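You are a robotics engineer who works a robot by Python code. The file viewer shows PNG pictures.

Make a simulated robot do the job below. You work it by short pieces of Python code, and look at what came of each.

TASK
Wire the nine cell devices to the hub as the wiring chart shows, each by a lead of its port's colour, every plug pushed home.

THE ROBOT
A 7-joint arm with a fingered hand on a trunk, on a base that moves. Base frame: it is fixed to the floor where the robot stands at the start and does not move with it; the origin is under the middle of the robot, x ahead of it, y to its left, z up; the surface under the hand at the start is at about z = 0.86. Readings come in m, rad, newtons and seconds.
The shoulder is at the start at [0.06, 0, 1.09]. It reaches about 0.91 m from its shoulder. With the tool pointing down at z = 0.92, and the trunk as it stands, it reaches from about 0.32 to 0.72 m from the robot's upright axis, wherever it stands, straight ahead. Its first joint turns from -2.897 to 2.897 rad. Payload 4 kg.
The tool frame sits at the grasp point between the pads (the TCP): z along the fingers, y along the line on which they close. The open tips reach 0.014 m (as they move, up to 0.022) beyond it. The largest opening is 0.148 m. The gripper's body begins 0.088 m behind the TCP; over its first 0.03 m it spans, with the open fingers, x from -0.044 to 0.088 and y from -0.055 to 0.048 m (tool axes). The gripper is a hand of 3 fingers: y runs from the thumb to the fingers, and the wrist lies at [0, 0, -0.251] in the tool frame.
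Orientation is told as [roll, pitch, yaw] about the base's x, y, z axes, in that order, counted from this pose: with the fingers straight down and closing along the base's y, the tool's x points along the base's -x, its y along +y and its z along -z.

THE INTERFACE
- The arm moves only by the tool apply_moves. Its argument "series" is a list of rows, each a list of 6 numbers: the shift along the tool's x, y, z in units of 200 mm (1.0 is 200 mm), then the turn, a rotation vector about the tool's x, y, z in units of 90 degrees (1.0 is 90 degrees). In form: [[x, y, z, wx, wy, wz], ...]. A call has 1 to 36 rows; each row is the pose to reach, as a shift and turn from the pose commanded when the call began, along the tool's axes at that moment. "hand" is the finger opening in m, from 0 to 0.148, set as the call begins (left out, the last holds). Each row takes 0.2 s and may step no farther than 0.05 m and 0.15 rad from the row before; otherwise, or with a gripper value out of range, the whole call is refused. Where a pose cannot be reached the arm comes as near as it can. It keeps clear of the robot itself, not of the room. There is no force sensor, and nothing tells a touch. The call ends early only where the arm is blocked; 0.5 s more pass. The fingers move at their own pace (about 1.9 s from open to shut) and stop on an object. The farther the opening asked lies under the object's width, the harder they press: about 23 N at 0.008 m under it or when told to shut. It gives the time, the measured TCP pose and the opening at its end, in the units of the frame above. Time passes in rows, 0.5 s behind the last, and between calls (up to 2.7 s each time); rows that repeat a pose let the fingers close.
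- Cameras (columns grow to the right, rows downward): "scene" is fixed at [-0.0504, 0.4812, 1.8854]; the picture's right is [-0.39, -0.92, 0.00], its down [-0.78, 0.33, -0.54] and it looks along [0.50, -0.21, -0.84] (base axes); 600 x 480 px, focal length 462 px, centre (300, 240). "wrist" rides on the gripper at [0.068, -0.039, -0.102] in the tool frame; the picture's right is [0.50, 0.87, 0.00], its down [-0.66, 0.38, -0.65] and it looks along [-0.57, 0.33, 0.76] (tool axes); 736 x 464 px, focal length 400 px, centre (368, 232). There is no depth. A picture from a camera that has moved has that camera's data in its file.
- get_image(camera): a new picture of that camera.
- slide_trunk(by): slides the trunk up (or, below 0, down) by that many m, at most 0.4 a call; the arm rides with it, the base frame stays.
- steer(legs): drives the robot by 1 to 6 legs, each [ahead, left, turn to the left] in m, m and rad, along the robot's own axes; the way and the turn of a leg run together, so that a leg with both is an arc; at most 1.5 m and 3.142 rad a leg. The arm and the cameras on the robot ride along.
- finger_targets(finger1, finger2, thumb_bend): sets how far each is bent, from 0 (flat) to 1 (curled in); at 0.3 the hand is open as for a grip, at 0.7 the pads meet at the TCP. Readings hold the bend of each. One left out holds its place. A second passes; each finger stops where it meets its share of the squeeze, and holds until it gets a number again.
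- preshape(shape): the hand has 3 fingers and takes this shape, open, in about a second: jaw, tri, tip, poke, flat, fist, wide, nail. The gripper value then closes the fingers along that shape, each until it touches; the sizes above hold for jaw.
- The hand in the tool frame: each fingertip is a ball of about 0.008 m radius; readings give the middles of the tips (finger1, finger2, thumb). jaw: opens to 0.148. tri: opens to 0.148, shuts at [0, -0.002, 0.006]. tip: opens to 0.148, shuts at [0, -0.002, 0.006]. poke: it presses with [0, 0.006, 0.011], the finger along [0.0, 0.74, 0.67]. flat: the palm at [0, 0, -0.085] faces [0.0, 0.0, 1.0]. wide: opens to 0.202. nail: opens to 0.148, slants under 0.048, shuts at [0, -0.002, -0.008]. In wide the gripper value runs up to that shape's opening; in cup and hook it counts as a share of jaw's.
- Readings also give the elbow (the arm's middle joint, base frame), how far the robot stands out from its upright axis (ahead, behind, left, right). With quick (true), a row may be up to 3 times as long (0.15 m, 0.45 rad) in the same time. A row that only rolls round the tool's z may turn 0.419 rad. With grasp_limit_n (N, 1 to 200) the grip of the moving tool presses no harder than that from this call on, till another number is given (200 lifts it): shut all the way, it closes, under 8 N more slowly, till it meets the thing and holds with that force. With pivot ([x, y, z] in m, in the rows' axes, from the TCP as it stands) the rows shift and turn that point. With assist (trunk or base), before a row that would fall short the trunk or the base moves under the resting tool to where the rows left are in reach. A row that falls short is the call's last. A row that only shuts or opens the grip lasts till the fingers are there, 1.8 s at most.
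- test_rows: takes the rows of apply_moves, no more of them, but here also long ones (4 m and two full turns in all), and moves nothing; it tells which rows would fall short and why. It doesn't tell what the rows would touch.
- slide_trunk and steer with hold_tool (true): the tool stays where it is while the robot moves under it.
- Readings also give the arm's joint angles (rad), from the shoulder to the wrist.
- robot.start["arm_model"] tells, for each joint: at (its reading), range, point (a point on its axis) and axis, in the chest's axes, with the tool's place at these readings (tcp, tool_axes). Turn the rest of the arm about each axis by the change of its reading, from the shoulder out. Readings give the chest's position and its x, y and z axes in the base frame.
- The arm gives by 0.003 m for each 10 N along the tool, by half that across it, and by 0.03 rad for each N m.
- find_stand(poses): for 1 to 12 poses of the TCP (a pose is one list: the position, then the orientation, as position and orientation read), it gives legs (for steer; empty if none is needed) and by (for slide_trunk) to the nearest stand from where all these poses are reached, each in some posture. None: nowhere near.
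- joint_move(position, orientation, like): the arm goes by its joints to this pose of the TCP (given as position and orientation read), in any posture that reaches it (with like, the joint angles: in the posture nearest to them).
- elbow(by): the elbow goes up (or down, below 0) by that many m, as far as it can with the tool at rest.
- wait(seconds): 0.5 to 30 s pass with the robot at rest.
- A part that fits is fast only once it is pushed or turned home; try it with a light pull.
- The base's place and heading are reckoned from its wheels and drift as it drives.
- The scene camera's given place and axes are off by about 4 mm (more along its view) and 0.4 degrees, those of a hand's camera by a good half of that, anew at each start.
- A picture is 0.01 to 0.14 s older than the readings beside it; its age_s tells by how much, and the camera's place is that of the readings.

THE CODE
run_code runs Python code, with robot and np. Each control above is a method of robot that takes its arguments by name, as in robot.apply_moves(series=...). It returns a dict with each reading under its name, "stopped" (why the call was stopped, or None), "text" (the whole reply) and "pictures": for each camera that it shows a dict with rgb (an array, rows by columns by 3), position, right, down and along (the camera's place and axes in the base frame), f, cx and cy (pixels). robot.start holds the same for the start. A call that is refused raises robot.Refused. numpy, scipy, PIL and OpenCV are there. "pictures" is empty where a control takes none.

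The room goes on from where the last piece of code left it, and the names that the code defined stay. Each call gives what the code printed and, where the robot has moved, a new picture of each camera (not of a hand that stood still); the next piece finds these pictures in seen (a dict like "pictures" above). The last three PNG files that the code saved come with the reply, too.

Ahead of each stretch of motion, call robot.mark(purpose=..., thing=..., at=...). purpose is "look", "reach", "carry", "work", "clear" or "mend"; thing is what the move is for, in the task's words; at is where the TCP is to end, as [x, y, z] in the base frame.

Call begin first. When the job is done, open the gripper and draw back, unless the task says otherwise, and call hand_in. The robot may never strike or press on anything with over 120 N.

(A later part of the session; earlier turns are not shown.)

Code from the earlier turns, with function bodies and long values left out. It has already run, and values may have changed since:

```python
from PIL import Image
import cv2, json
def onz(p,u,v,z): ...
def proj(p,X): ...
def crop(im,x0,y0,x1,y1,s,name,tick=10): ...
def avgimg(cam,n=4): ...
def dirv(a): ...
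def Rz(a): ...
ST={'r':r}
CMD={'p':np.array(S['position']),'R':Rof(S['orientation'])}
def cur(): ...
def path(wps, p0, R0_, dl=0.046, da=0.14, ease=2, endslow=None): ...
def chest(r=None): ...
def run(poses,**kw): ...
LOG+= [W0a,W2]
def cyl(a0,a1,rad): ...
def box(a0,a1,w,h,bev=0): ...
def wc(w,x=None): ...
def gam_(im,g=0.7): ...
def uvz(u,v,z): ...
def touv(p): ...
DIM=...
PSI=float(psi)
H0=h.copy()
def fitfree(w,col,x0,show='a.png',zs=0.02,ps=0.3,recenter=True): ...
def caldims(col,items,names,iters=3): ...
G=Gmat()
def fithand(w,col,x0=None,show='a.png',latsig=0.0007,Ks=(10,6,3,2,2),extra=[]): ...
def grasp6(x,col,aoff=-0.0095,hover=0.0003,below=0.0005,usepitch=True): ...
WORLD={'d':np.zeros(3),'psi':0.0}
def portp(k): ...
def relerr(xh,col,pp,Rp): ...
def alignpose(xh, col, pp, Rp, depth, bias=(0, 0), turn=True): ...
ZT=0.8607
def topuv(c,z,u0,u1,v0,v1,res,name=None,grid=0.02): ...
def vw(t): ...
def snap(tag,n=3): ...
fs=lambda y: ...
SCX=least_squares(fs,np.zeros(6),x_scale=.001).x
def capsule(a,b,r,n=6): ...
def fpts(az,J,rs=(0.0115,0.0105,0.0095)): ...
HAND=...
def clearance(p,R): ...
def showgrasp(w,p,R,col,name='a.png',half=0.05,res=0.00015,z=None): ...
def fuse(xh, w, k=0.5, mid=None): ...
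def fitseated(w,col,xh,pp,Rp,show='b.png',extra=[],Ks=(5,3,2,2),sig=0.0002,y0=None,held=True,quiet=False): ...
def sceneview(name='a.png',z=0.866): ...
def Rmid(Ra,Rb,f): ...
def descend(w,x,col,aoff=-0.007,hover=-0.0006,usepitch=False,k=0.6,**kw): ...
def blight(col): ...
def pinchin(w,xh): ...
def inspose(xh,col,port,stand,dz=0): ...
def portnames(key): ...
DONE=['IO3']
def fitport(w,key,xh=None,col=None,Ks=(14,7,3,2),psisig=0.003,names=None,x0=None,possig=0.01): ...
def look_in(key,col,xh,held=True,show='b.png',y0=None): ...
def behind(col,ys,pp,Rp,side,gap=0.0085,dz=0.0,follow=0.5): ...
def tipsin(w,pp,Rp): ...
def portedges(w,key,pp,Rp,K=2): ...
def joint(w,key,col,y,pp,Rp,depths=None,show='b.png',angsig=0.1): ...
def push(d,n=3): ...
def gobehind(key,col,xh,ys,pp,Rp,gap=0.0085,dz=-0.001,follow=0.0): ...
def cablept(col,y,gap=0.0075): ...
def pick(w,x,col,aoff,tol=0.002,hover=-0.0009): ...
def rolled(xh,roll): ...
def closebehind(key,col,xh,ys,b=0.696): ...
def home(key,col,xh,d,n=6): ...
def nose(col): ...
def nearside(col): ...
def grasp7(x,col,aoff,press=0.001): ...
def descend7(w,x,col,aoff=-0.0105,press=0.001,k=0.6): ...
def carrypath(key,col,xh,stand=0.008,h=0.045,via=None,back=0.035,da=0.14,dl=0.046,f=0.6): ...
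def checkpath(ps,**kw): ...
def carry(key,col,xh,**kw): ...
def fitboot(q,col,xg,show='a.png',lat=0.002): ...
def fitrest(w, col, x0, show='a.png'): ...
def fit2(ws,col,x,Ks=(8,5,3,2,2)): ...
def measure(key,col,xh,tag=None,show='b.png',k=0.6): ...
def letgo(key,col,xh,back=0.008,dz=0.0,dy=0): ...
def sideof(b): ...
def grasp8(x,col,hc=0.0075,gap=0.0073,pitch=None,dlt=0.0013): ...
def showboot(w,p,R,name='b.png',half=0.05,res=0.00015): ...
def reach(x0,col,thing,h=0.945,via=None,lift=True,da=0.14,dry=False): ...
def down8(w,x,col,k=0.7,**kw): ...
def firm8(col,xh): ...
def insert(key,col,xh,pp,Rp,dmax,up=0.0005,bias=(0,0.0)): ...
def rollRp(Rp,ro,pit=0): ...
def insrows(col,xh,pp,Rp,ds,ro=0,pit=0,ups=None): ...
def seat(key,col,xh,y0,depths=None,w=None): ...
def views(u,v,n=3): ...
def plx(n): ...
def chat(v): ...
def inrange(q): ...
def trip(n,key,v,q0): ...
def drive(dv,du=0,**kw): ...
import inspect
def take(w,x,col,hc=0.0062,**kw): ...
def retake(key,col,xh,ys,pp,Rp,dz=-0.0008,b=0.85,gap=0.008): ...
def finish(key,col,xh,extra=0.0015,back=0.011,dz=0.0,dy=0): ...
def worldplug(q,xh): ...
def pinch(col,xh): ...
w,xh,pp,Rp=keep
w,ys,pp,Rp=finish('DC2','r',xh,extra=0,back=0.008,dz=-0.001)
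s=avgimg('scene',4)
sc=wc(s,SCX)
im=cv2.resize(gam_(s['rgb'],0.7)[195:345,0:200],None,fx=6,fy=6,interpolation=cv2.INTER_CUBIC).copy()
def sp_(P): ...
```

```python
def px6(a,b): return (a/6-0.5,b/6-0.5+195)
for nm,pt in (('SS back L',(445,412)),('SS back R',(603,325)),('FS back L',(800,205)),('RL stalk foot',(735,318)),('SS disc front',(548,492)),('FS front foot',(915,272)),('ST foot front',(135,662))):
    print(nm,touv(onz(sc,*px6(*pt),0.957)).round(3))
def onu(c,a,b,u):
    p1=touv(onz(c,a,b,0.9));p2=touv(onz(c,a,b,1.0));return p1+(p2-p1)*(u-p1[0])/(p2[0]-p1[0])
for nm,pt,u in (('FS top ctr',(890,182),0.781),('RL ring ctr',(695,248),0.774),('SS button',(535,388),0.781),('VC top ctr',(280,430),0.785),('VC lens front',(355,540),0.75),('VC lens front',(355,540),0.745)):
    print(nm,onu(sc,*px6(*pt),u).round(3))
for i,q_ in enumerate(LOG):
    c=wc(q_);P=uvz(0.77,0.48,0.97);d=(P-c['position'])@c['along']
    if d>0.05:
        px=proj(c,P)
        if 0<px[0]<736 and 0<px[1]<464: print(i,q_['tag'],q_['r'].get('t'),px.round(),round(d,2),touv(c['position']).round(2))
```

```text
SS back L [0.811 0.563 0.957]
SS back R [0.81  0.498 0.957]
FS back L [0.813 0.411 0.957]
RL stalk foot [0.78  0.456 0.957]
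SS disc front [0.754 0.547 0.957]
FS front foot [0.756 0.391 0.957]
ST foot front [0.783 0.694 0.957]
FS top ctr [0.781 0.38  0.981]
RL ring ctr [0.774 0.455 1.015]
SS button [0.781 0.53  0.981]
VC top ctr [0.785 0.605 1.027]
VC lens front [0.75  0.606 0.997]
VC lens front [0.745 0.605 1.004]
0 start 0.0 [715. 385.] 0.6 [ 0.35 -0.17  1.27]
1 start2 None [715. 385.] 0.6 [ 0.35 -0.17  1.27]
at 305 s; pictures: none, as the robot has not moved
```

```python
print('leg foot',touv(onz(sc,426,333,0)).round(3))
TOPS=[(0.755,0.805,0.356,0.406,0.983),(0.768,0.792,0.424,0.488,1.047),(0.752,0.81,0.503,0.559,0.966),(0.761,0.80,0.511,0.551,0.983),(0.765,0.805,0.584,0.628,1.03),(0.745,0.77,0.591,0.621,1.017),(0.757,0.805,0.657,0.705,1.2)]
def clearance(p,R):
    out={}
    for k,m in HAND.items():
        q=(m@R.T+p-H0-WORLD['d'])@Rz(PSI+WORLD['psi']);top=np.where((q[:,1]>-0.03)&(q[:,1]<0.335),0.091,0.06)
        d=np.hypot(np.maximum(-q[:,0],0),np.maximum(q[:,2]-top,0))-np.maximum(np.minimum(q[:,0],top-q[:,2]),0);d=d.min()
        a=q+touv(H0)
        for u0,u1,v0,v1,zt in TOPS:
            e=np.stack([np.maximum(u0-a[:,0],a[:,0]-u1),np.maximum(v0-a[:,1],a[:,1]-v1),a[:,2]-zt],1)
            d=min(d,(np.linalg.norm(np.maximum(e,0),axis=1)+np.minimum(e.max(1),0)).min())
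        out[k]=round(float(d)*1e3,1)
    return out
print(touv(H0),{k:len(m) for k,m in HAND.items()})
for n in('GA1','GA2'):
    print(n,clearance(*grasp8(plx(n),'g')))
xg=np.r_[G@np.array([0.023,0,-0.003]),0,np.radians(10),0]
for k,c in(('NA','g'),('FS','g'),('RL','r'),('SS','y'),('VC','g'),('ST','y')):
    print(k,clearance(*inspose(xg,c,portp(k),-DIM[c]['nl']-0.005)))
crop(gam_(s['rgb'],0.6),280,320,600,480,4,'a.png')
print(ST['r']['stands out'],touv(chest()[0]))
```

```text
leg foot [ 0.309 -0.385  0.   ]
[0.7441 0.0087 0.8988] {'f1': 2160, 'f2': 2160, 'th': 2160, 'cam': 208, 'palm': 144}
GA1 {'f1': 5.3, 'f2': 61.5, 'th': 42.8, 'cam': -9.6, 'palm': 7.5}
GA2 {'f1': 43.7, 'f2': 96.5, 'th': 76.9, 'cam': 15.5, 'palm': 44.7}
NA {'f1': 27.8, 'f2': 27.8, 'th': 11.0, 'cam': 22.3, 'palm': 21.0}
FS {'f1': 27.8, 'f2': 27.8, 'th': 11.0, 'cam': 22.3, 'palm': 32.1}
RL {'f1': 28.0, 'f2': 28.0, 'th': 11.2, 'cam': 34.6, 'palm': 37.9}
SS {'f1': 28.1, 'f2': 28.1, 'th': 11.3, 'cam': 35.4, 'palm': 38.3}
VC {'f1': 27.8, 'f2': 27.8, 'th': 11.0, 'cam': 38.8, 'palm': 14.7}
ST {'f1': 28.1, 'f2': 28.1, 'th': 11.3, 'cam': 13.5, 'palm': 27.0}
[0.726, 0.318, 0.34, 0.301] [-0.0013  0.1203  1.0897]
at 305 s; pictures: a.png
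```

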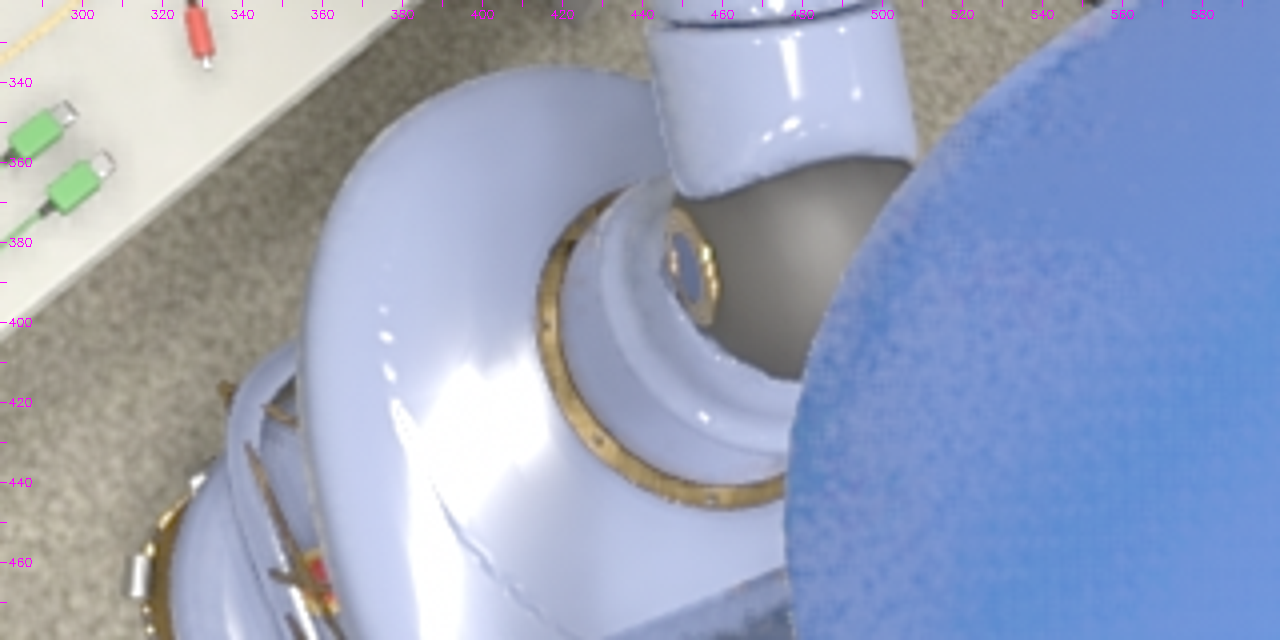

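```python
pts=np.array([uvz(u,v,0.0) for u in np.arange(-0.3,0.31,0.1) for v in np.arange(0.45,0.86,0.1)])
res_=[]
for i,q_ in enumerate(LOG):
    c=wc(q_);d=(pts-c['position'])@c['along'];px=proj(c,pts)
    ok=(d>0.05)&(px[:,0]>0)&(px[:,0]<736)&(px[:,1]>0)&(px[:,1]<464);res_.append((int(ok.sum()),i,q_['tag']))
res_.sort(reverse=True);print(res_[:12],len(pts))
ims=[]
for _,i,_t in res_[:1]+res_[6:7]:
    c=wc(LOG[i]);im=gam_(c['rgb'],0.7).copy()
    for P in pts:
        if (P-c['position'])@c['along']>0.05: cv2.circle(im,tuple(proj(c,P).astype(int)),3,(255,0,255),1)
    ims.append(im)
Image.fromarray(np.hstack(ims)).save('a.png')
im=gam_(s['rgb'],0.7).copy()
for P in pts: cv2.circle(im,tuple(proj(sc,P).astype(int)),3,(255,0,255),1)
Image.fromarray(im).save('b.png')
```

```text
[(35, 160, 'DC2in'), (35, 159, 'DC2in'), (35, 158, 'DC2in'), (35, 157, 'DC2'), (35, 152, 'IO4in'), (35, 151, 'IO4in'), (35, 150, 'IO4in'), (35, 149, 'IO4in'), (35, 148, 'IO4in'), (35, 147, 'IO4in'), (35, 146, 'IO4'), (35, 142, 'AVin')] 35
at 305 s; pictures: a.png, b.png
```

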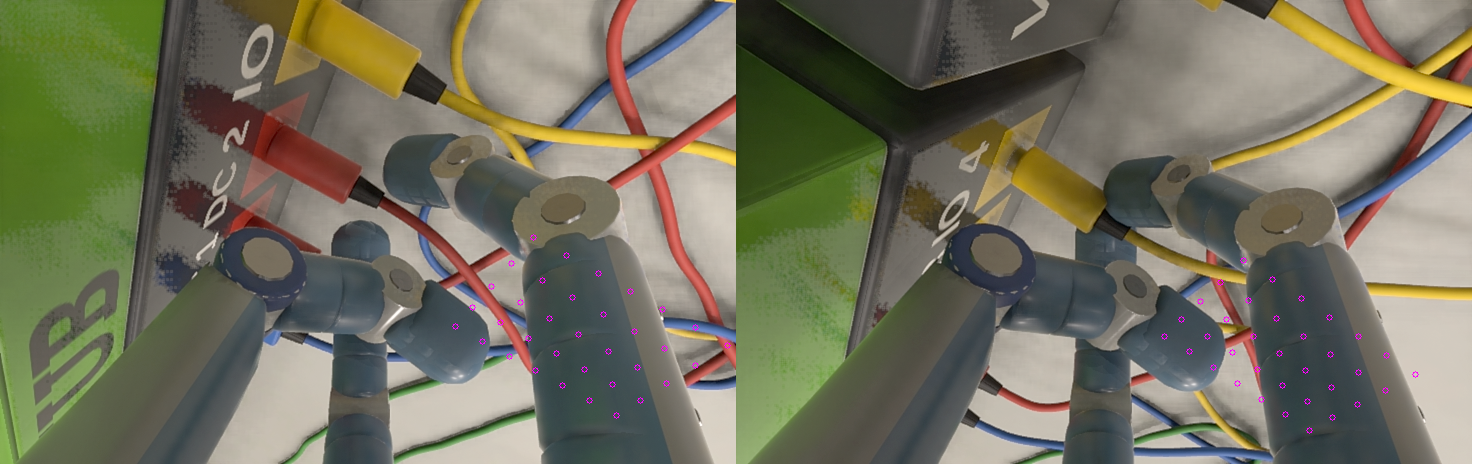

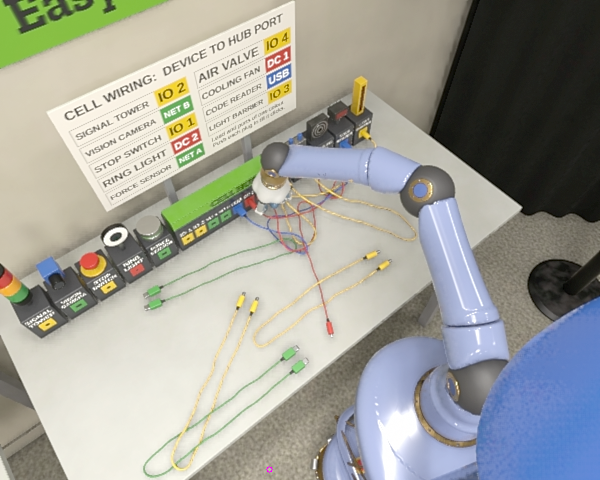

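```python
res_=[]
for i,q_ in enumerate(LOG):
    c=wc(q_);d=(pts-c['position'])@c['along'];px=proj(c,pts)
    t=(c['position'][2]-ZT)/c['position'][2];cr=np.array([touv(c['position']+(P-c['position'])*t)[0] for P in pts])
    ok=(d>0.05)&(px[:,0]>0)&(px[:,0]<736)&(px[:,1]>0)&(px[:,1]<464)&(cr<0.285);res_.append((int(ok.sum()),i,q_['tag']))
res_.sort(reverse=True);print(res_[:8],len(pts))
ims=[]
for _,i,_t in res_[:4]:
    c=wc(LOG[i]);im=gam_(c['rgb'],0.7).copy()
    for P in pts:
        if (P-c['position'])@c['along']>0.05: cv2.circle(im,tuple(int(a) for a in proj(c,P)),3,(255,0,255),1)
    ims.append(im)
Image.fromarray(np.vstack([np.hstack(ims[:2]),np.hstack(ims[2:])])).save('a.png')
```

```text
[(0, 160, 'DC2in'), (0, 159, 'DC2in'), (0, 158, 'DC2in'), (0, 157, 'DC2'), (0, 156, 'firm'), (0, 155, 'at'), (0, 154, 'at'), (0, 153, 'pre')] 35
at 305 s; pictures: a.png
```

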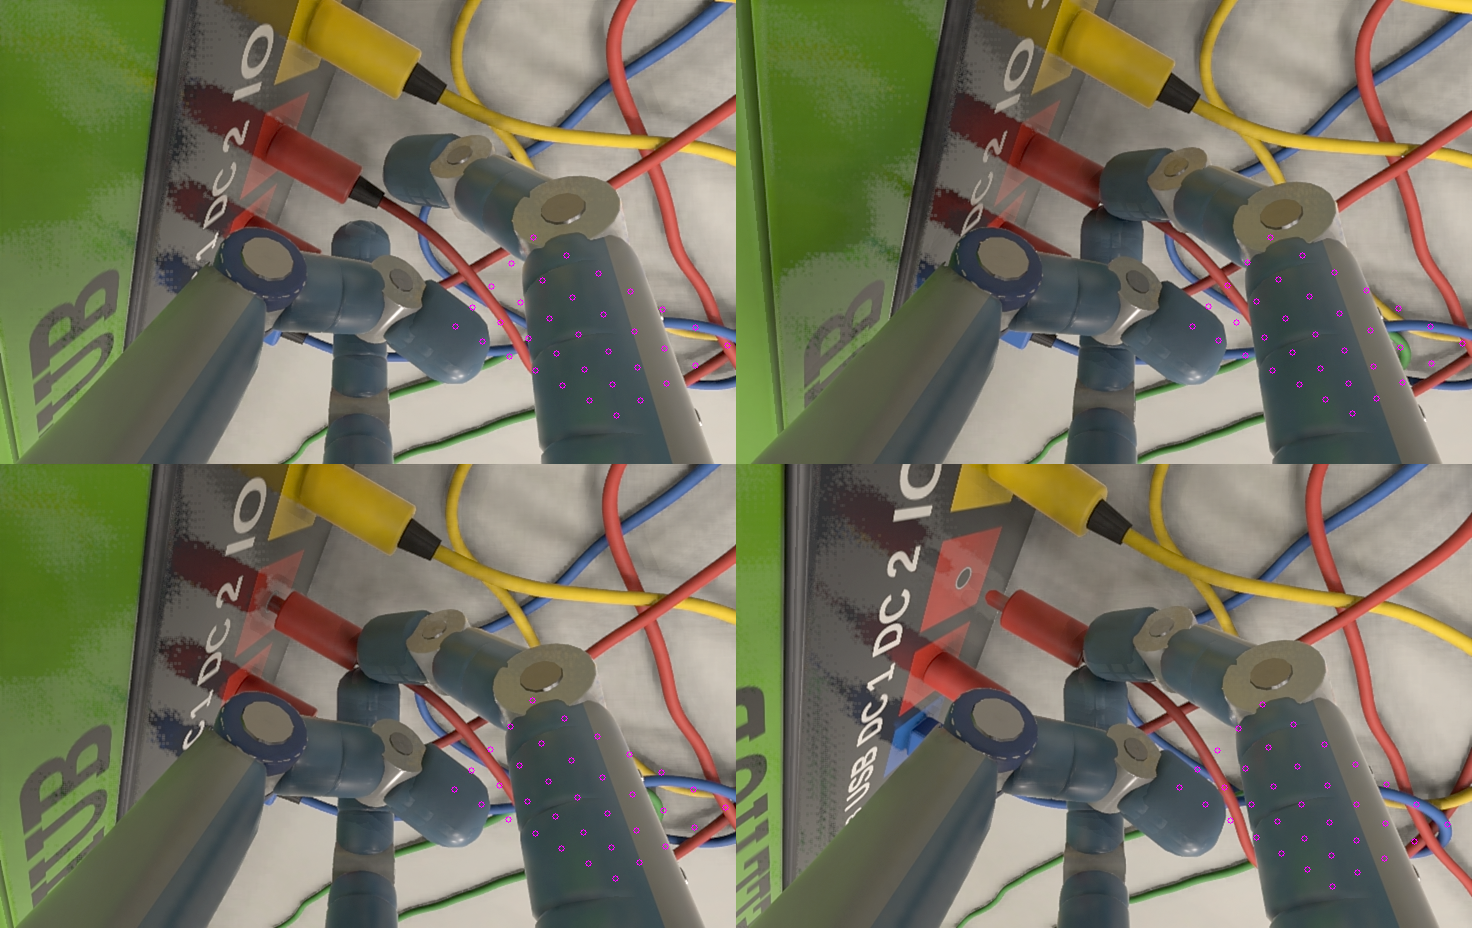

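```python
x0=plx('GA2');p,R=grasp8(x0,'g');U=dirv(PSI+WORLD['psi']);V=dirv(PSI+WORLD['psi']+np.pi/2)
tgt=uvz(0.628,touv(p)[1]-0.025-0.28,0.94);p0,R0_=CMD['p'],CMD['R']
ps=path([(p0-0.012*U+[0,0,0.024],R0_),(uvz(0.66,0.10,0.945),Rmid(R0_,R,0.3)),(tgt,R)],p0,R0_)
print(clearance(tgt,R),clearance(tgt+0.28*V,R),clearance(tgt+0.14*V,R))
if checkpath(ps):
    robot.mark(purpose='reach',thing='green plug for hub port NET A',at=list(map(float,p)))
    run(ps);off=CMD['p']-cur()[0];drive(0.28);print(off)
```

```text
{'f1': 69.7, 'f2': 122.5, 'th': 102.8, 'cam': 56.7, 'palm': 78.1} {'f1': 70.0, 'f2': 122.5, 'th': 105.4, 'cam': 51.3, 'palm': 90.8} {'f1': 69.7, 'f2': 122.5, 'th': 102.8, 'cam': 56.7, 'palm': 78.1}
rows 14 min clearance 16.7 every row is in reach
t 307.9 p [0.5687 0.3022 0.9405] err mm [ 0.2 -0.4  0.5] rot [-0.004 -0.002  0.003] q [ 0.48  1.28  1.44  1.33  2.17 -1.27 -0.89] chest [-0.033, 0.1163, 1.09] bend [0.65, 0.65, 0.99] tips [[0.0149, 0.0094, 0.0059], [-0.0149, 0.0095, 0.0063], [0.0, 0.0281, -0.038]]
t 310.7 p [0.4941 0.5683 0.9398] err mm [0. 0. 0.] rot [0. 0. 0.] q [ 0.48  1.28  1.44  1.33  2.17 -1.27 -0.88] chest [-0.1066, 0.3813, 1.0905] bend [0.65, 0.65, 0.99] tips [[0.0149, 0.0094, 0.0059], [-0.0149, 0.0095, 0.0063], [0.0, 0.0281, -0.038]]
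base [-0.1071, 0.3777, 0.002] [-0.0028  0.3959  1.0905]
[-0.0002  0.0004 -0.0005]
at 311 s; pictures: scene, wrist
```

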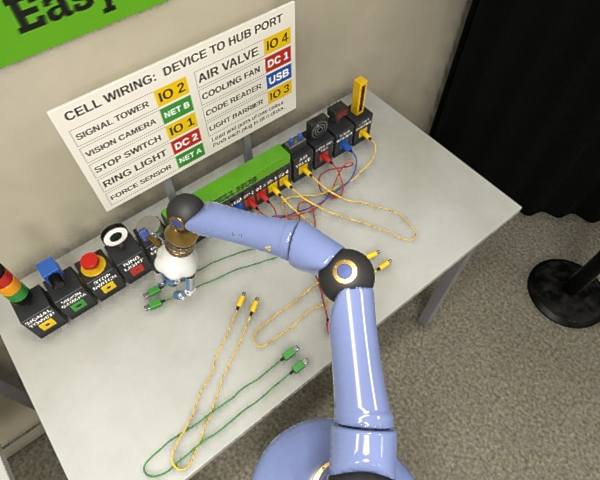

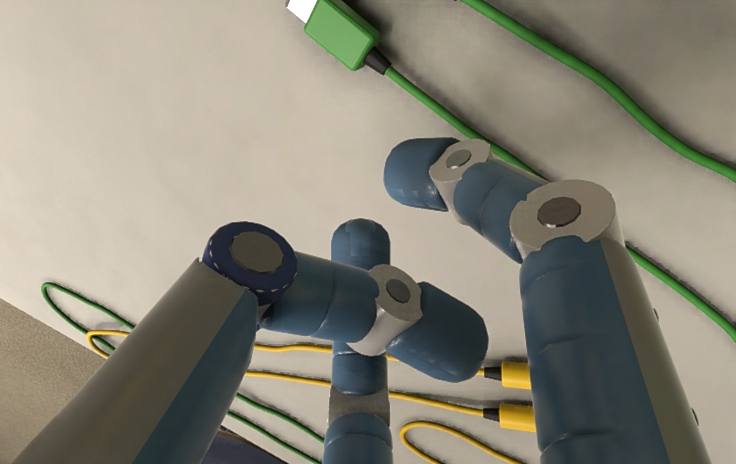

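```python
w1=snap('GAview');c=wc(w1)
pc=onz(c,341,35,ZT+0.0068);pb=onz(c,386,69,ZT+0.0068);d=pc-pb
x0=np.r_[pc,np.arctan2(d[1],d[0]),0,0];print(touv(pc),np.degrees(x0[3]-PSI))
x0=fitfree(w1,'g',x0,zs=0.001,ps=0.02,recenter=False,show='c.png');print(touv(x0[:3]),np.degrees(x0[3]-PSI))
p,R=grasp8(x0,'g');print(clearance(p,R))
pre=p-0.016*dirv(x0[3])+[0,0,0.028]
ps=path([(pre,R)],CMD['p'],CMD['R'],dl=0.03,ease=1)
if checkpath(ps):
    run(ps);w=snap('pre');x=fitfree(w,'g',x0,zs=0.001,ps=0.02);p,R=grasp8(x,'g');showboot(w,p,R)
```

```text
[0.6519 0.466  0.8675] 79.62812269676166
plug g [0.5081 0.6202 0.868 ] above rest mm 0.5 yaw 1.608 pitch,roll deg [ 0.  -0.4] [(83, 0.99), (14, 0.21), (25, 0.92)]
[0.653  0.4651 0.868 ] 76.94255042670164
{'f1': 50.8, 'f2': 101.4, 'th': 81.2, 'cam': 20.0, 'palm': 51.4}
rows 3 min clearance 32.4 every row is in reach
t 311.7 p [0.51   0.5864 0.9062] err mm [ 0.7 -0.3  1.3] rot [0.003 0.002 0.004] q [ 0.42  1.33  1.39  1.27  2.13 -1.22 -0.85] chest [-0.1065, 0.3812, 1.0905] bend [0.65, 0.65, 1.0] tips [[0.0149, 0.0094, 0.0059], [-0.0149, 0.0095, 0.0063], [0.0, 0.0281, -0.038]]
plug g [0.5091 0.6189 0.8673] above rest mm -0.1 yaw 1.614 pitch,roll deg [-0.1 -0.2] [(109, 0.95), (45, 0.44), (29, 0.9)]
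at 312 s; pictures: scene, wrist, c.png, a.png, b.png
```

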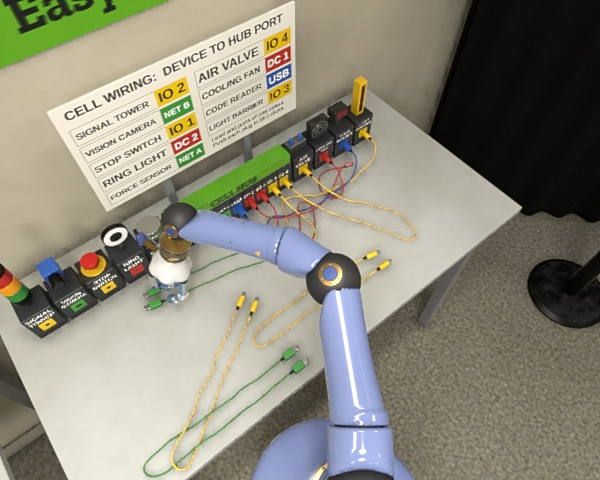

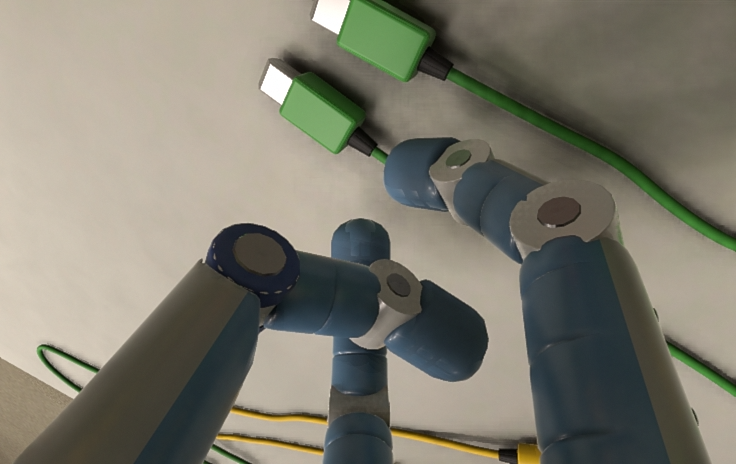

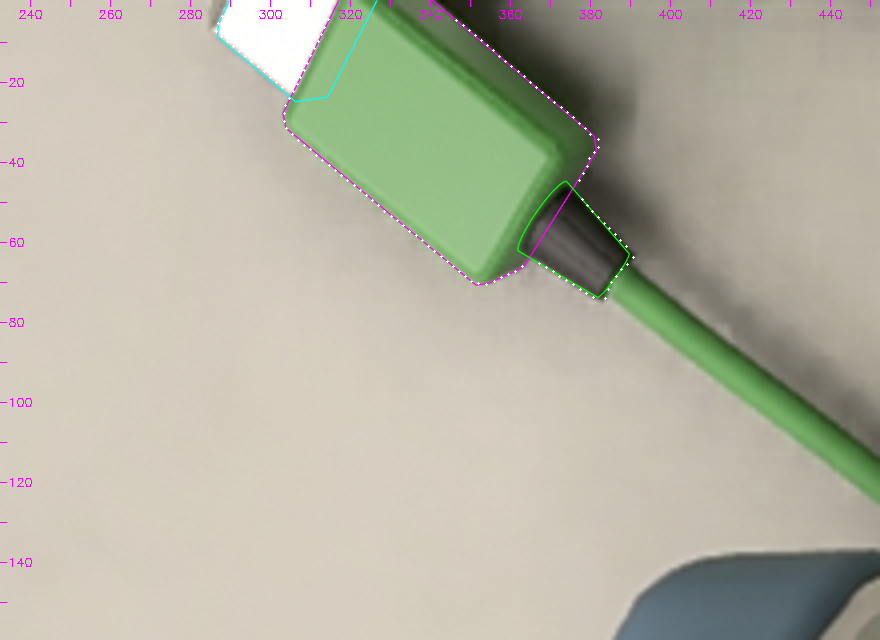

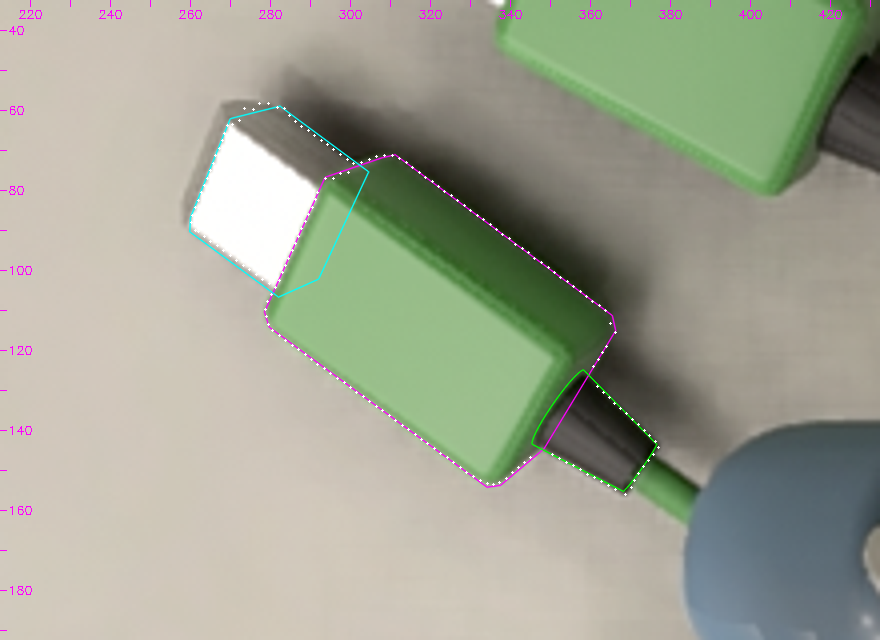

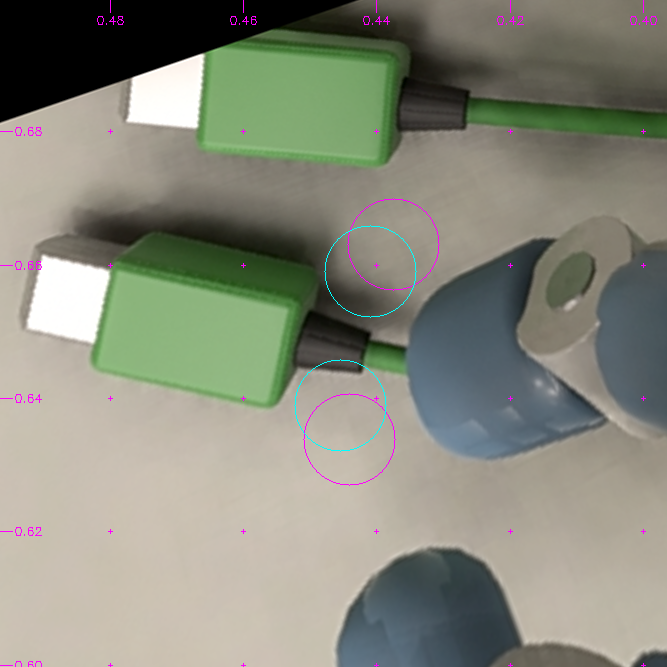

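```python
DIM['g']['nl']=0.012
caldims('g',[(w1,x0),(w,x)],['L','W','H','bv','bL','r0','r1'])
x=fitfree(w,'g',x,zs=0.001,ps=0.02,recenter=False)
crop(w['rgb'],245,45,325,125,11,'c.png');0
```

```text
plug g [0.508  0.6203 0.8678] above rest mm 0.3 yaw 1.607 pitch,roll deg [-0.  -0.2] [(84, 0.99), (13, 0.92), (25, 0.84)]
plug g [0.5091 0.6189 0.8675] above rest mm 0.0 yaw 1.612 pitch,roll deg [ 0.1 -0. ] [(111, 0.95), (48, 0.29), (29, 0.9)]
{'L': 0.02755, 'W': 0.01697, 'H': 0.01296, 'nl': 0.012, 'bv': 0.00126, 'nw': 0.012, 'nh': 0.008, 'bL': 0.00962, 'r0': 0.00404, 'r1': 0.00292} [np.float64(0.0), np.float64(-0.1)]
plug g [0.5089 0.619  0.867 ] above rest mm -0.1 yaw 1.612 pitch,roll deg [0.3 0. ] [(113, 0.97), (48, 0.5), (30, 1.0)]
at 312 s; pictures: a.png, c.png
```

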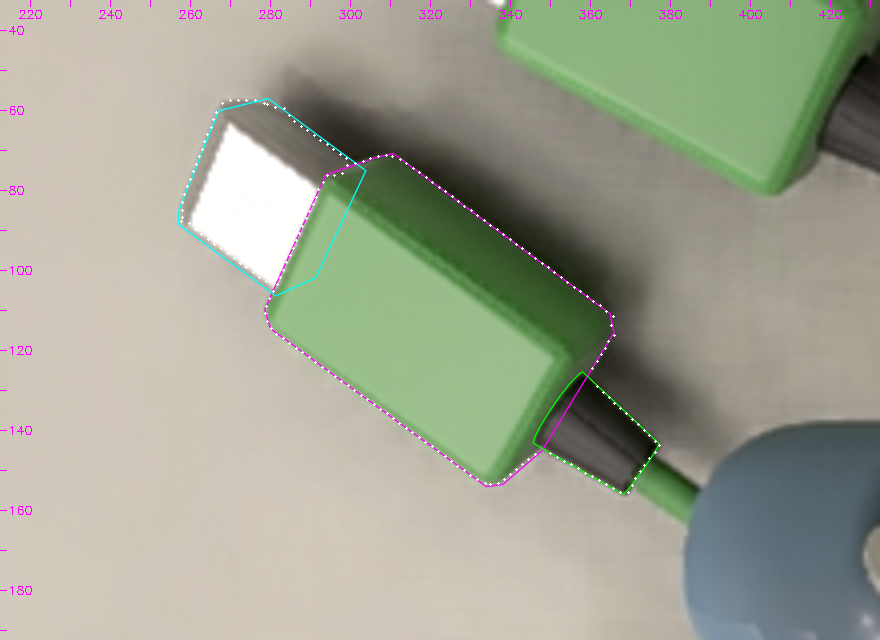

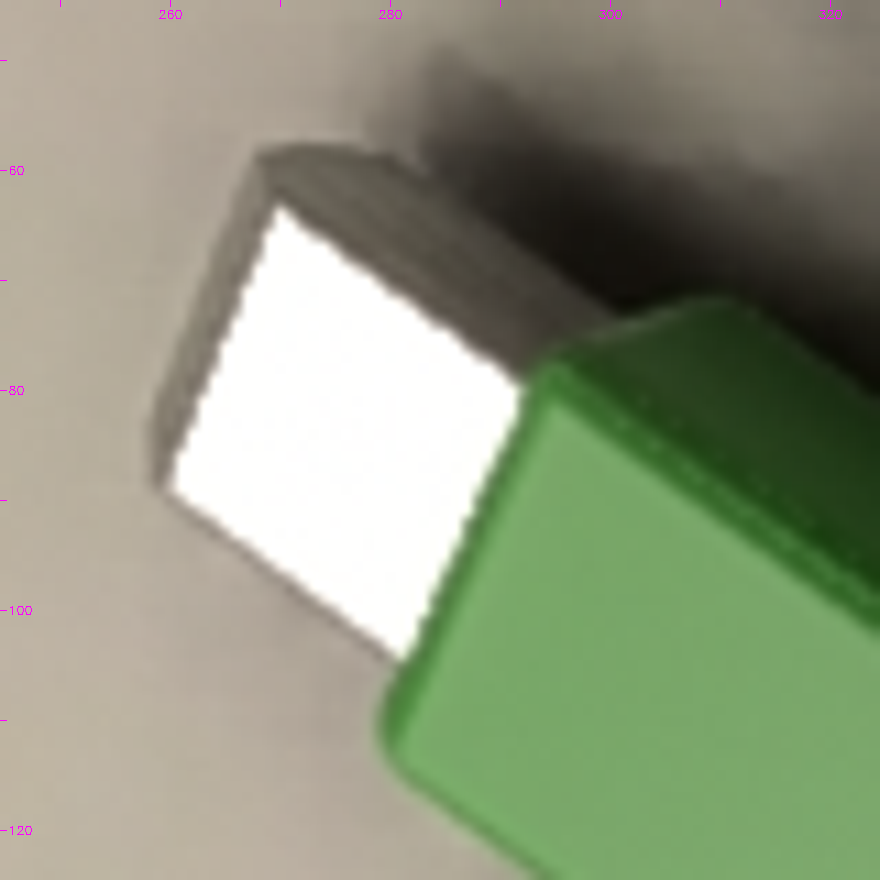

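```python
DIM['g'].update(nb=0.0015,nl=0.0125,nw=0.0117,nh=0.008)
def nose(col):
    d=DIM[col];a,b=d['nw'],d['nh'];f=d['L']/2;e=f+d['nl'];bv=d.get('nb',0.0008)
    if col=='g':
        s_=0.0005;return np.r_[box(f,e-bv,a,b-2*s_),box(f,e-bv,a-2*s_,b),box(e-bv,e,a-2*bv*0.8,b-2*bv*0.8)]
    return np.r_[cyl(f,e-bv,a/2),cyl(e-bv*0.3,e-bv*0.3,a/2-bv*0.3)[:36],cyl(e,e,a/2-bv)[:36]] if col in'yr' else np.r_[box(f,e-bv,a,b),box(e-bv,e,a-2*bv,b-2*bv)]
caldims('g',[(w1,x0),(w,x)],['nl','nw','nh','nb'])
x=fitfree(w,'g',x,zs=0.001,ps=0.02,recenter=False)
xGA1=fitfree(w,'g',np.r_[uvz(0.686,0.450,ZT+0.0065),PSI+np.radians(85),0,0],zs=0.001,ps=0.02,recenter=False,show='c.png');print(touv(xGA1[:3]),np.degrees(xGA1[3]-PSI))
```

```text
plug g [0.5078 0.6205 0.8672] above rest mm 0.0 yaw 1.611 pitch,roll deg [0. 0.] [(83, 1.0), (14, 0.93), (27, 0.93)]
plug g [0.5089 0.619  0.867 ] above rest mm -0.2 yaw 1.611 pitch,roll deg [-0. -0.] [(113, 0.97), (46, 0.8), (30, 1.0)]
{'L': 0.02755, 'W': 0.01697, 'H': 0.01296, 'nl': 0.01275, 'bv': 0.00126, 'nw': 0.01244, 'nh': 0.0061, 'bL': 0.00962, 'r0': 0.00404, 'r1': 0.00292, 'nb': 0.00148} [np.float64(0.0), np.float64(-0.1)]
plug g [0.5089 0.619  0.867 ] above rest mm -0.2 yaw 1.611 pitch,roll deg [ 0.1 -0. ] [(113, 0.97), (47, 0.89), (30, 1.0)]
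plug g [0.5441 0.6139 0.8666] above rest mm -0.6 yaw 1.735 pitch,roll deg [-0.   0.6] [(101, 0.99), (22, 0.95), (37, 0.86)]
[0.6861 0.4496 0.8666] 84.16518695464028
at 312 s; pictures: a.png, c.png
```

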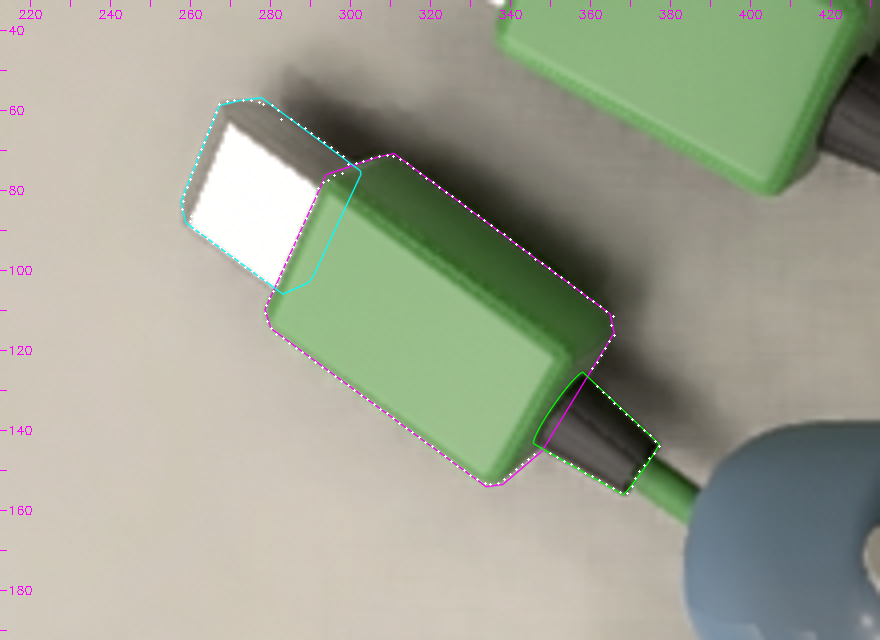

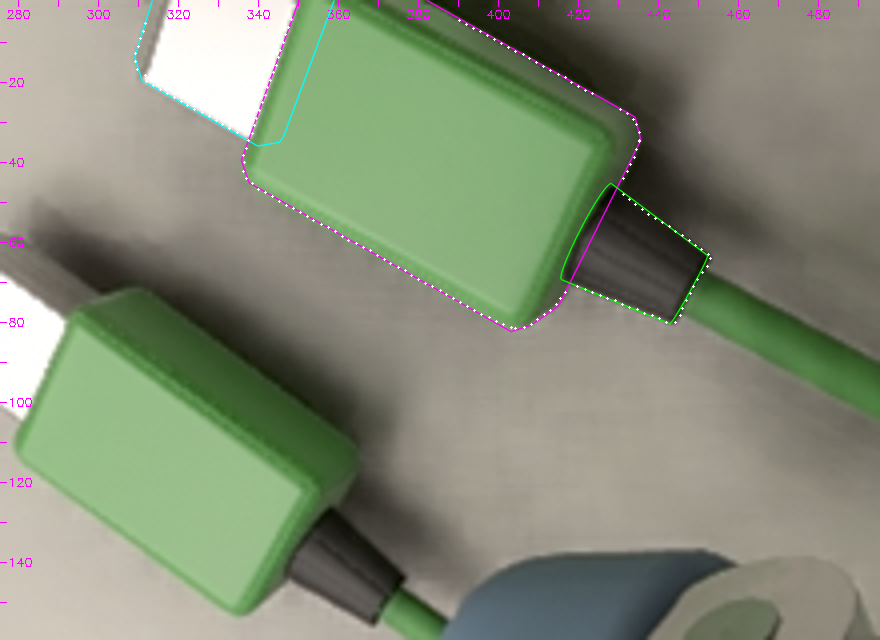

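```python
q,xh=take(w,x,'g',hc=0.0062,gap=0.0078)
```

```text
t 313.0 p [0.5096 0.6006 0.8778] err mm [-0.4 -1.3  2.7] rot [0.002 0.    0.001] q [ 0.38  1.37  1.35  1.27  2.1  -1.17 -0.84] chest [-0.1068, 0.381, 1.0906] bend [0.65, 0.65, 1.0] tips [[0.0152, 0.008, 0.0062], [-0.0142, 0.0074, 0.0064], [0.0, 0.0281, -0.038]]
hand: centre(G) mm [20.5 -2.1 -7.3] ypr [-0.1  9.1  0.6] pinch in plug mm [-24.    1.5   1.8] half gap 14.7 tip(G) [46.6 -2.1 -3.1] [(133, 0.92), (56, 0.71), (23, 0.78)]
first contact at [-22.5   2.1   2.7]
weak [[0.008, 0.002, 0.0014], [-0.0062, 0.002, 0.0026]]
t 315.0 p [0.5083 0.6015 0.8769] err mm [-1.7 -0.4  1.8] rot [0.002 0.002 0.001] q [ 0.38  1.37  1.35  1.27  2.1  -1.17 -0.84] chest [-0.1066, 0.3811, 1.0905] bend [0.73, 0.73, 1.0] tips [[0.0073, -0.0014, 0.0006], [-0.0068, -0.0008, 0.0011], [-0.0003, 0.0282, -0.0413]]
hand: centre(G) mm [24.8 -1.1  0. ] ypr [-0.4 13.5  0.6] pinch in plug mm [-22.9   0.7   5.3] half gap 7.0 tip(G) [50.6 -1.3  6.2] [(131, 0.87), (60, 0.87), 0]
at 315 s; pictures: scene, wrist, a.png
```

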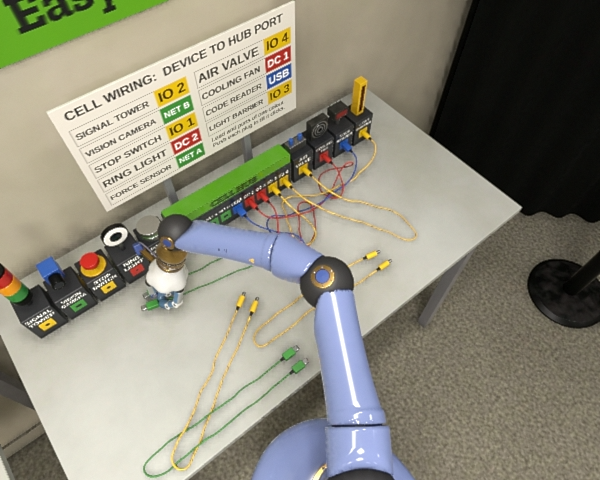

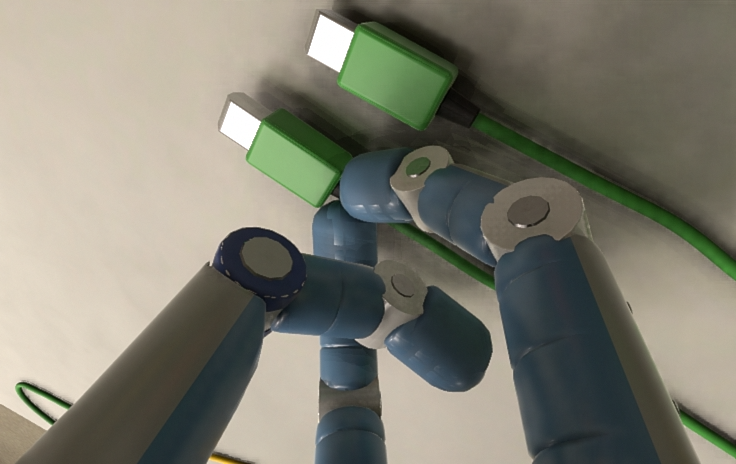

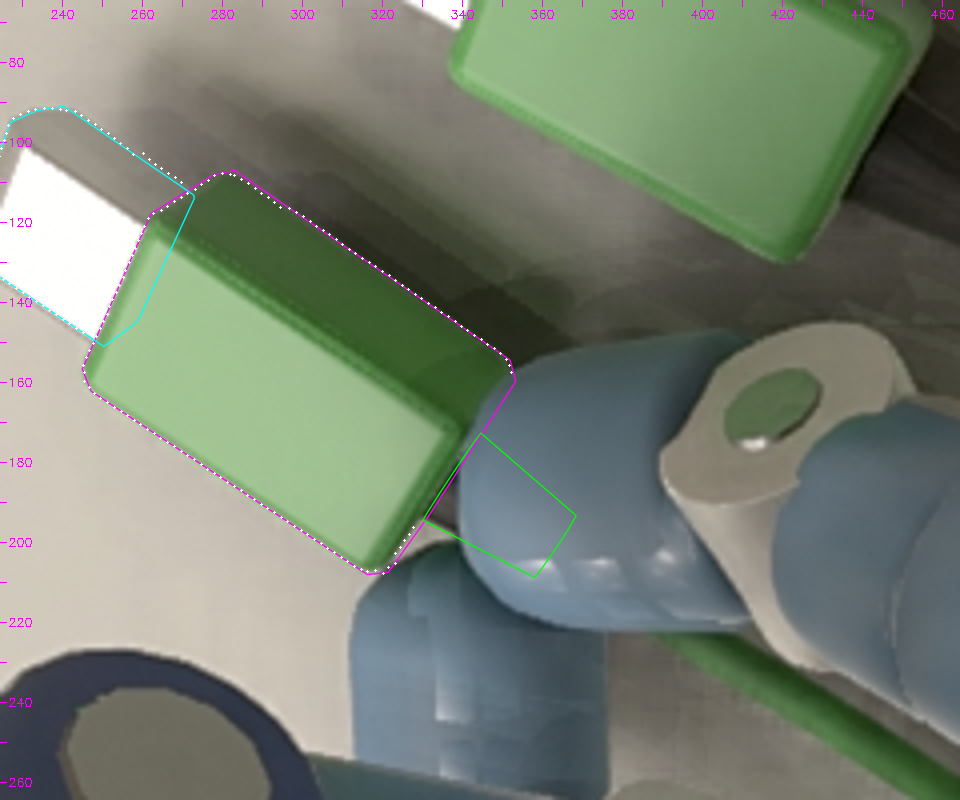

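```python
print(clearance(*inspose(xh,'g',portp('NA'),-0.0128-0.005)))
w,xh,pp,Rp=carry('NA','g',xh,stand=0.010,via=[(uvz(0.635,0.40,0.925),0.3),(uvz(0.635,0.31,0.935),0.75)],back=0.03)
```

```text
{'f1': 30.4, 'f2': 30.6, 'th': 10.4, 'cam': 18.3, 'palm': 16.6}
rows 13 min clearance 24.4 every row is in reach
t 318.0 p [0.5957 0.4098 0.9059] err mm [ 0.1 -0.5  0.8] rot [0.    0.001 0.001] q [ 0.52  1.12  1.05  1.26  2.09 -1.    0.3 ] chest [-0.1064, 0.3811, 1.0905] bend [0.73, 0.73, 1.0] tips [[0.0073, -0.0014, 0.0006], [-0.0066, -0.0009, 0.0004], [-0.0003, 0.0282, -0.0413]]
hand: centre(G) mm [25.7 -0.7 -0.9] ypr [-1.8 13.7  0.6] pinch in plug mm [-23.5  -0.3   6.9] half gap 6.9 tip(G) [51.4 -1.5  5.3] [(132, 0.98), (60, 0.38), (1, 1.0)]
port NA shift uvz mm [ 0.7 -2.5 -0.4] rot [-0.0007  0.0006  0.0012] {'NB': (24, 1.0), 'NA': (104, 1.0), 'IO2': (86, 1.0), 'IO1': (75, 1.0), 'FS': (27, 1.0)}
tip from socket (in, left, up) mm [-11.28   0.39  -0.59] ypr [-1.4  0.1 -0.4]
at 318 s; pictures: scene, wrist, b.png
```

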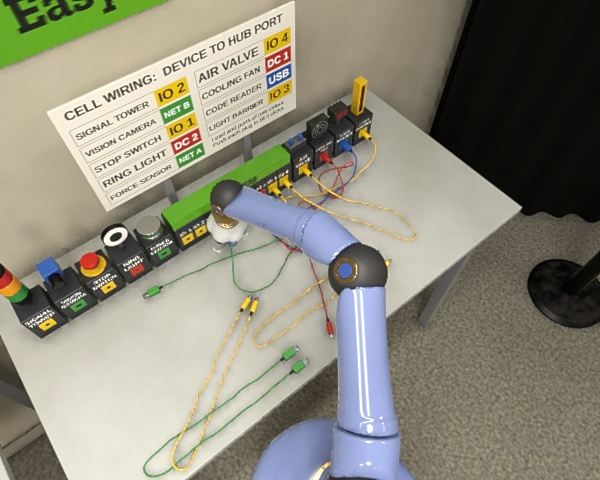

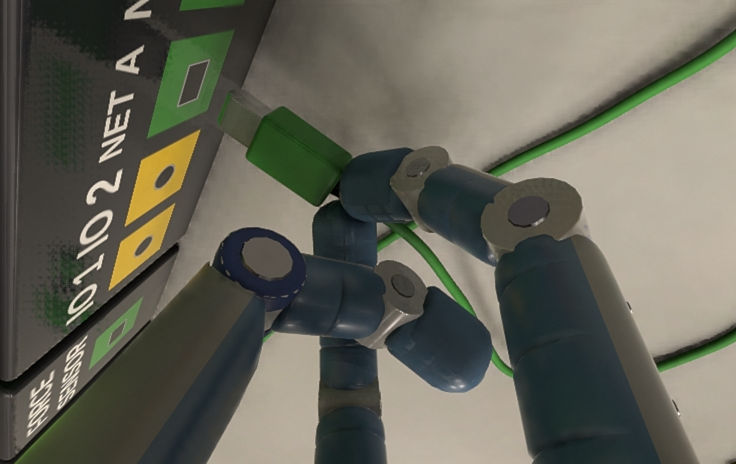

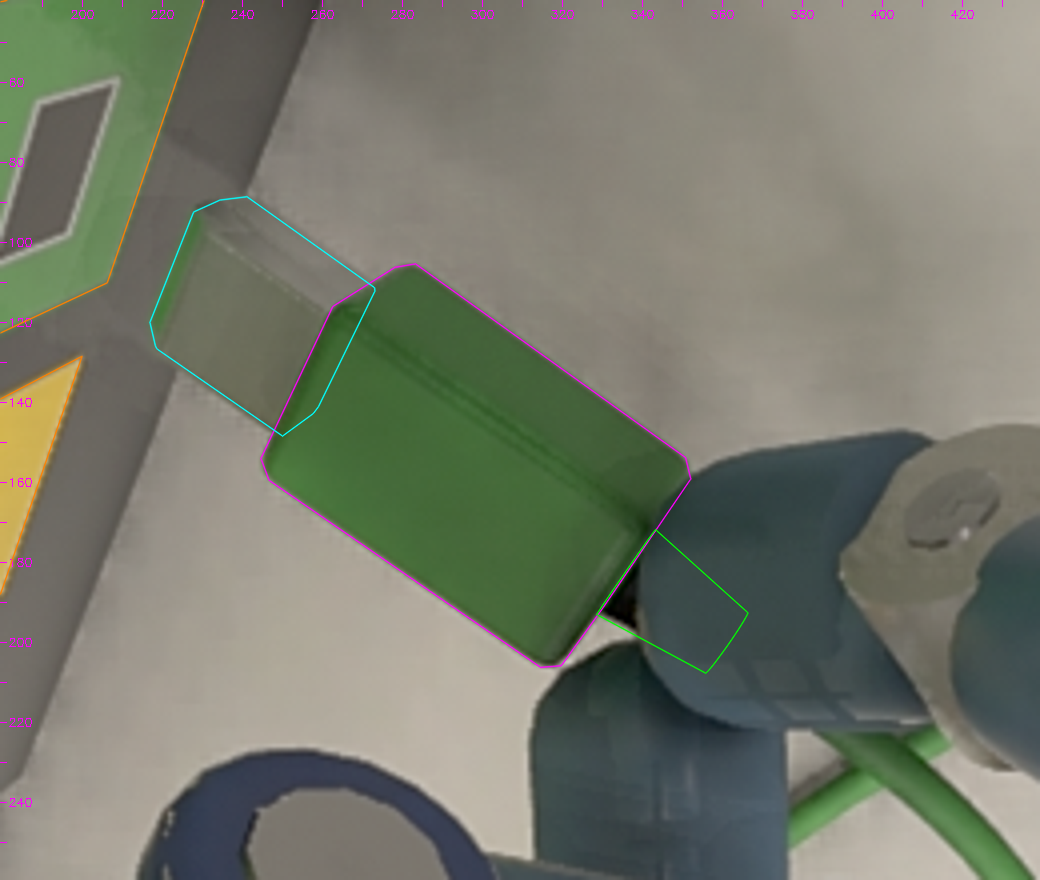

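```python
WORLD['d']=np.array(WORLD['d'])+Rz(PSI)@np.array([0.0007,-0.0022,-0.0002])
insert('NA','g',xh,pp,Rp,0.0133,up=0.0)
w,ys,pp,Rp=seat('NA','g',xh,[(0.007,0.0),(0.010,0.03),(0.0127,0)]);print('cable',(cablept('g',ys)*1e3).round(1))
```

```text
clearance {'f1': 33.9, 'f2': 34.9, 'th': 14.2, 'cam': 19.8, 'palm': 19.7}
rows 6 min clearance 14.2 every row is in reach
t 319.7 p [0.6161 0.4132 0.9058] err mm [-3.6 -2.  -0. ] rot [-0.    -0.001 -0.002] q [ 0.46  1.18  1.06  1.11  2.1  -1.05  0.22] chest [-0.1072, 0.381, 1.0895] bend [0.72, 0.72, 1.0] tips [[0.0066, 0.0024, 0.001], [-0.0073, 0.0023, 0.0007], [-0.0003, 0.0282, -0.0413]]
port NA shift uvz mm [-0.9 -0.4  0.1] rot [-0.0001  0.0002  0.0002] {'NB': (55, 1.0), 'NA': (82, 0.93), 'IO2': (55, 1.0)}
seated: depth mm 7.0 of 12.7 off [0. 0.] ypr [-1.8  2.6  1.2] pinch in plug [-23.    0.3   7. ] [(127, 0.95), (39, 0.38), 0]
joint: depth 6.95 off [0.05 0.02] ypr [-1.5  2.3  2.2] port shift [ 0.   0.1 -0.1] cost 32.1 [127, 39, 0] {'NB': 83, 'NA': 117, 'IO2': 83}
tips [[-42.6, -5.6, 5.1], [-43.0, 8.3, 5.4]]
cable [-40.8   1.1  -1.6]
at 320 s; pictures: scene, wrist, b.png
```

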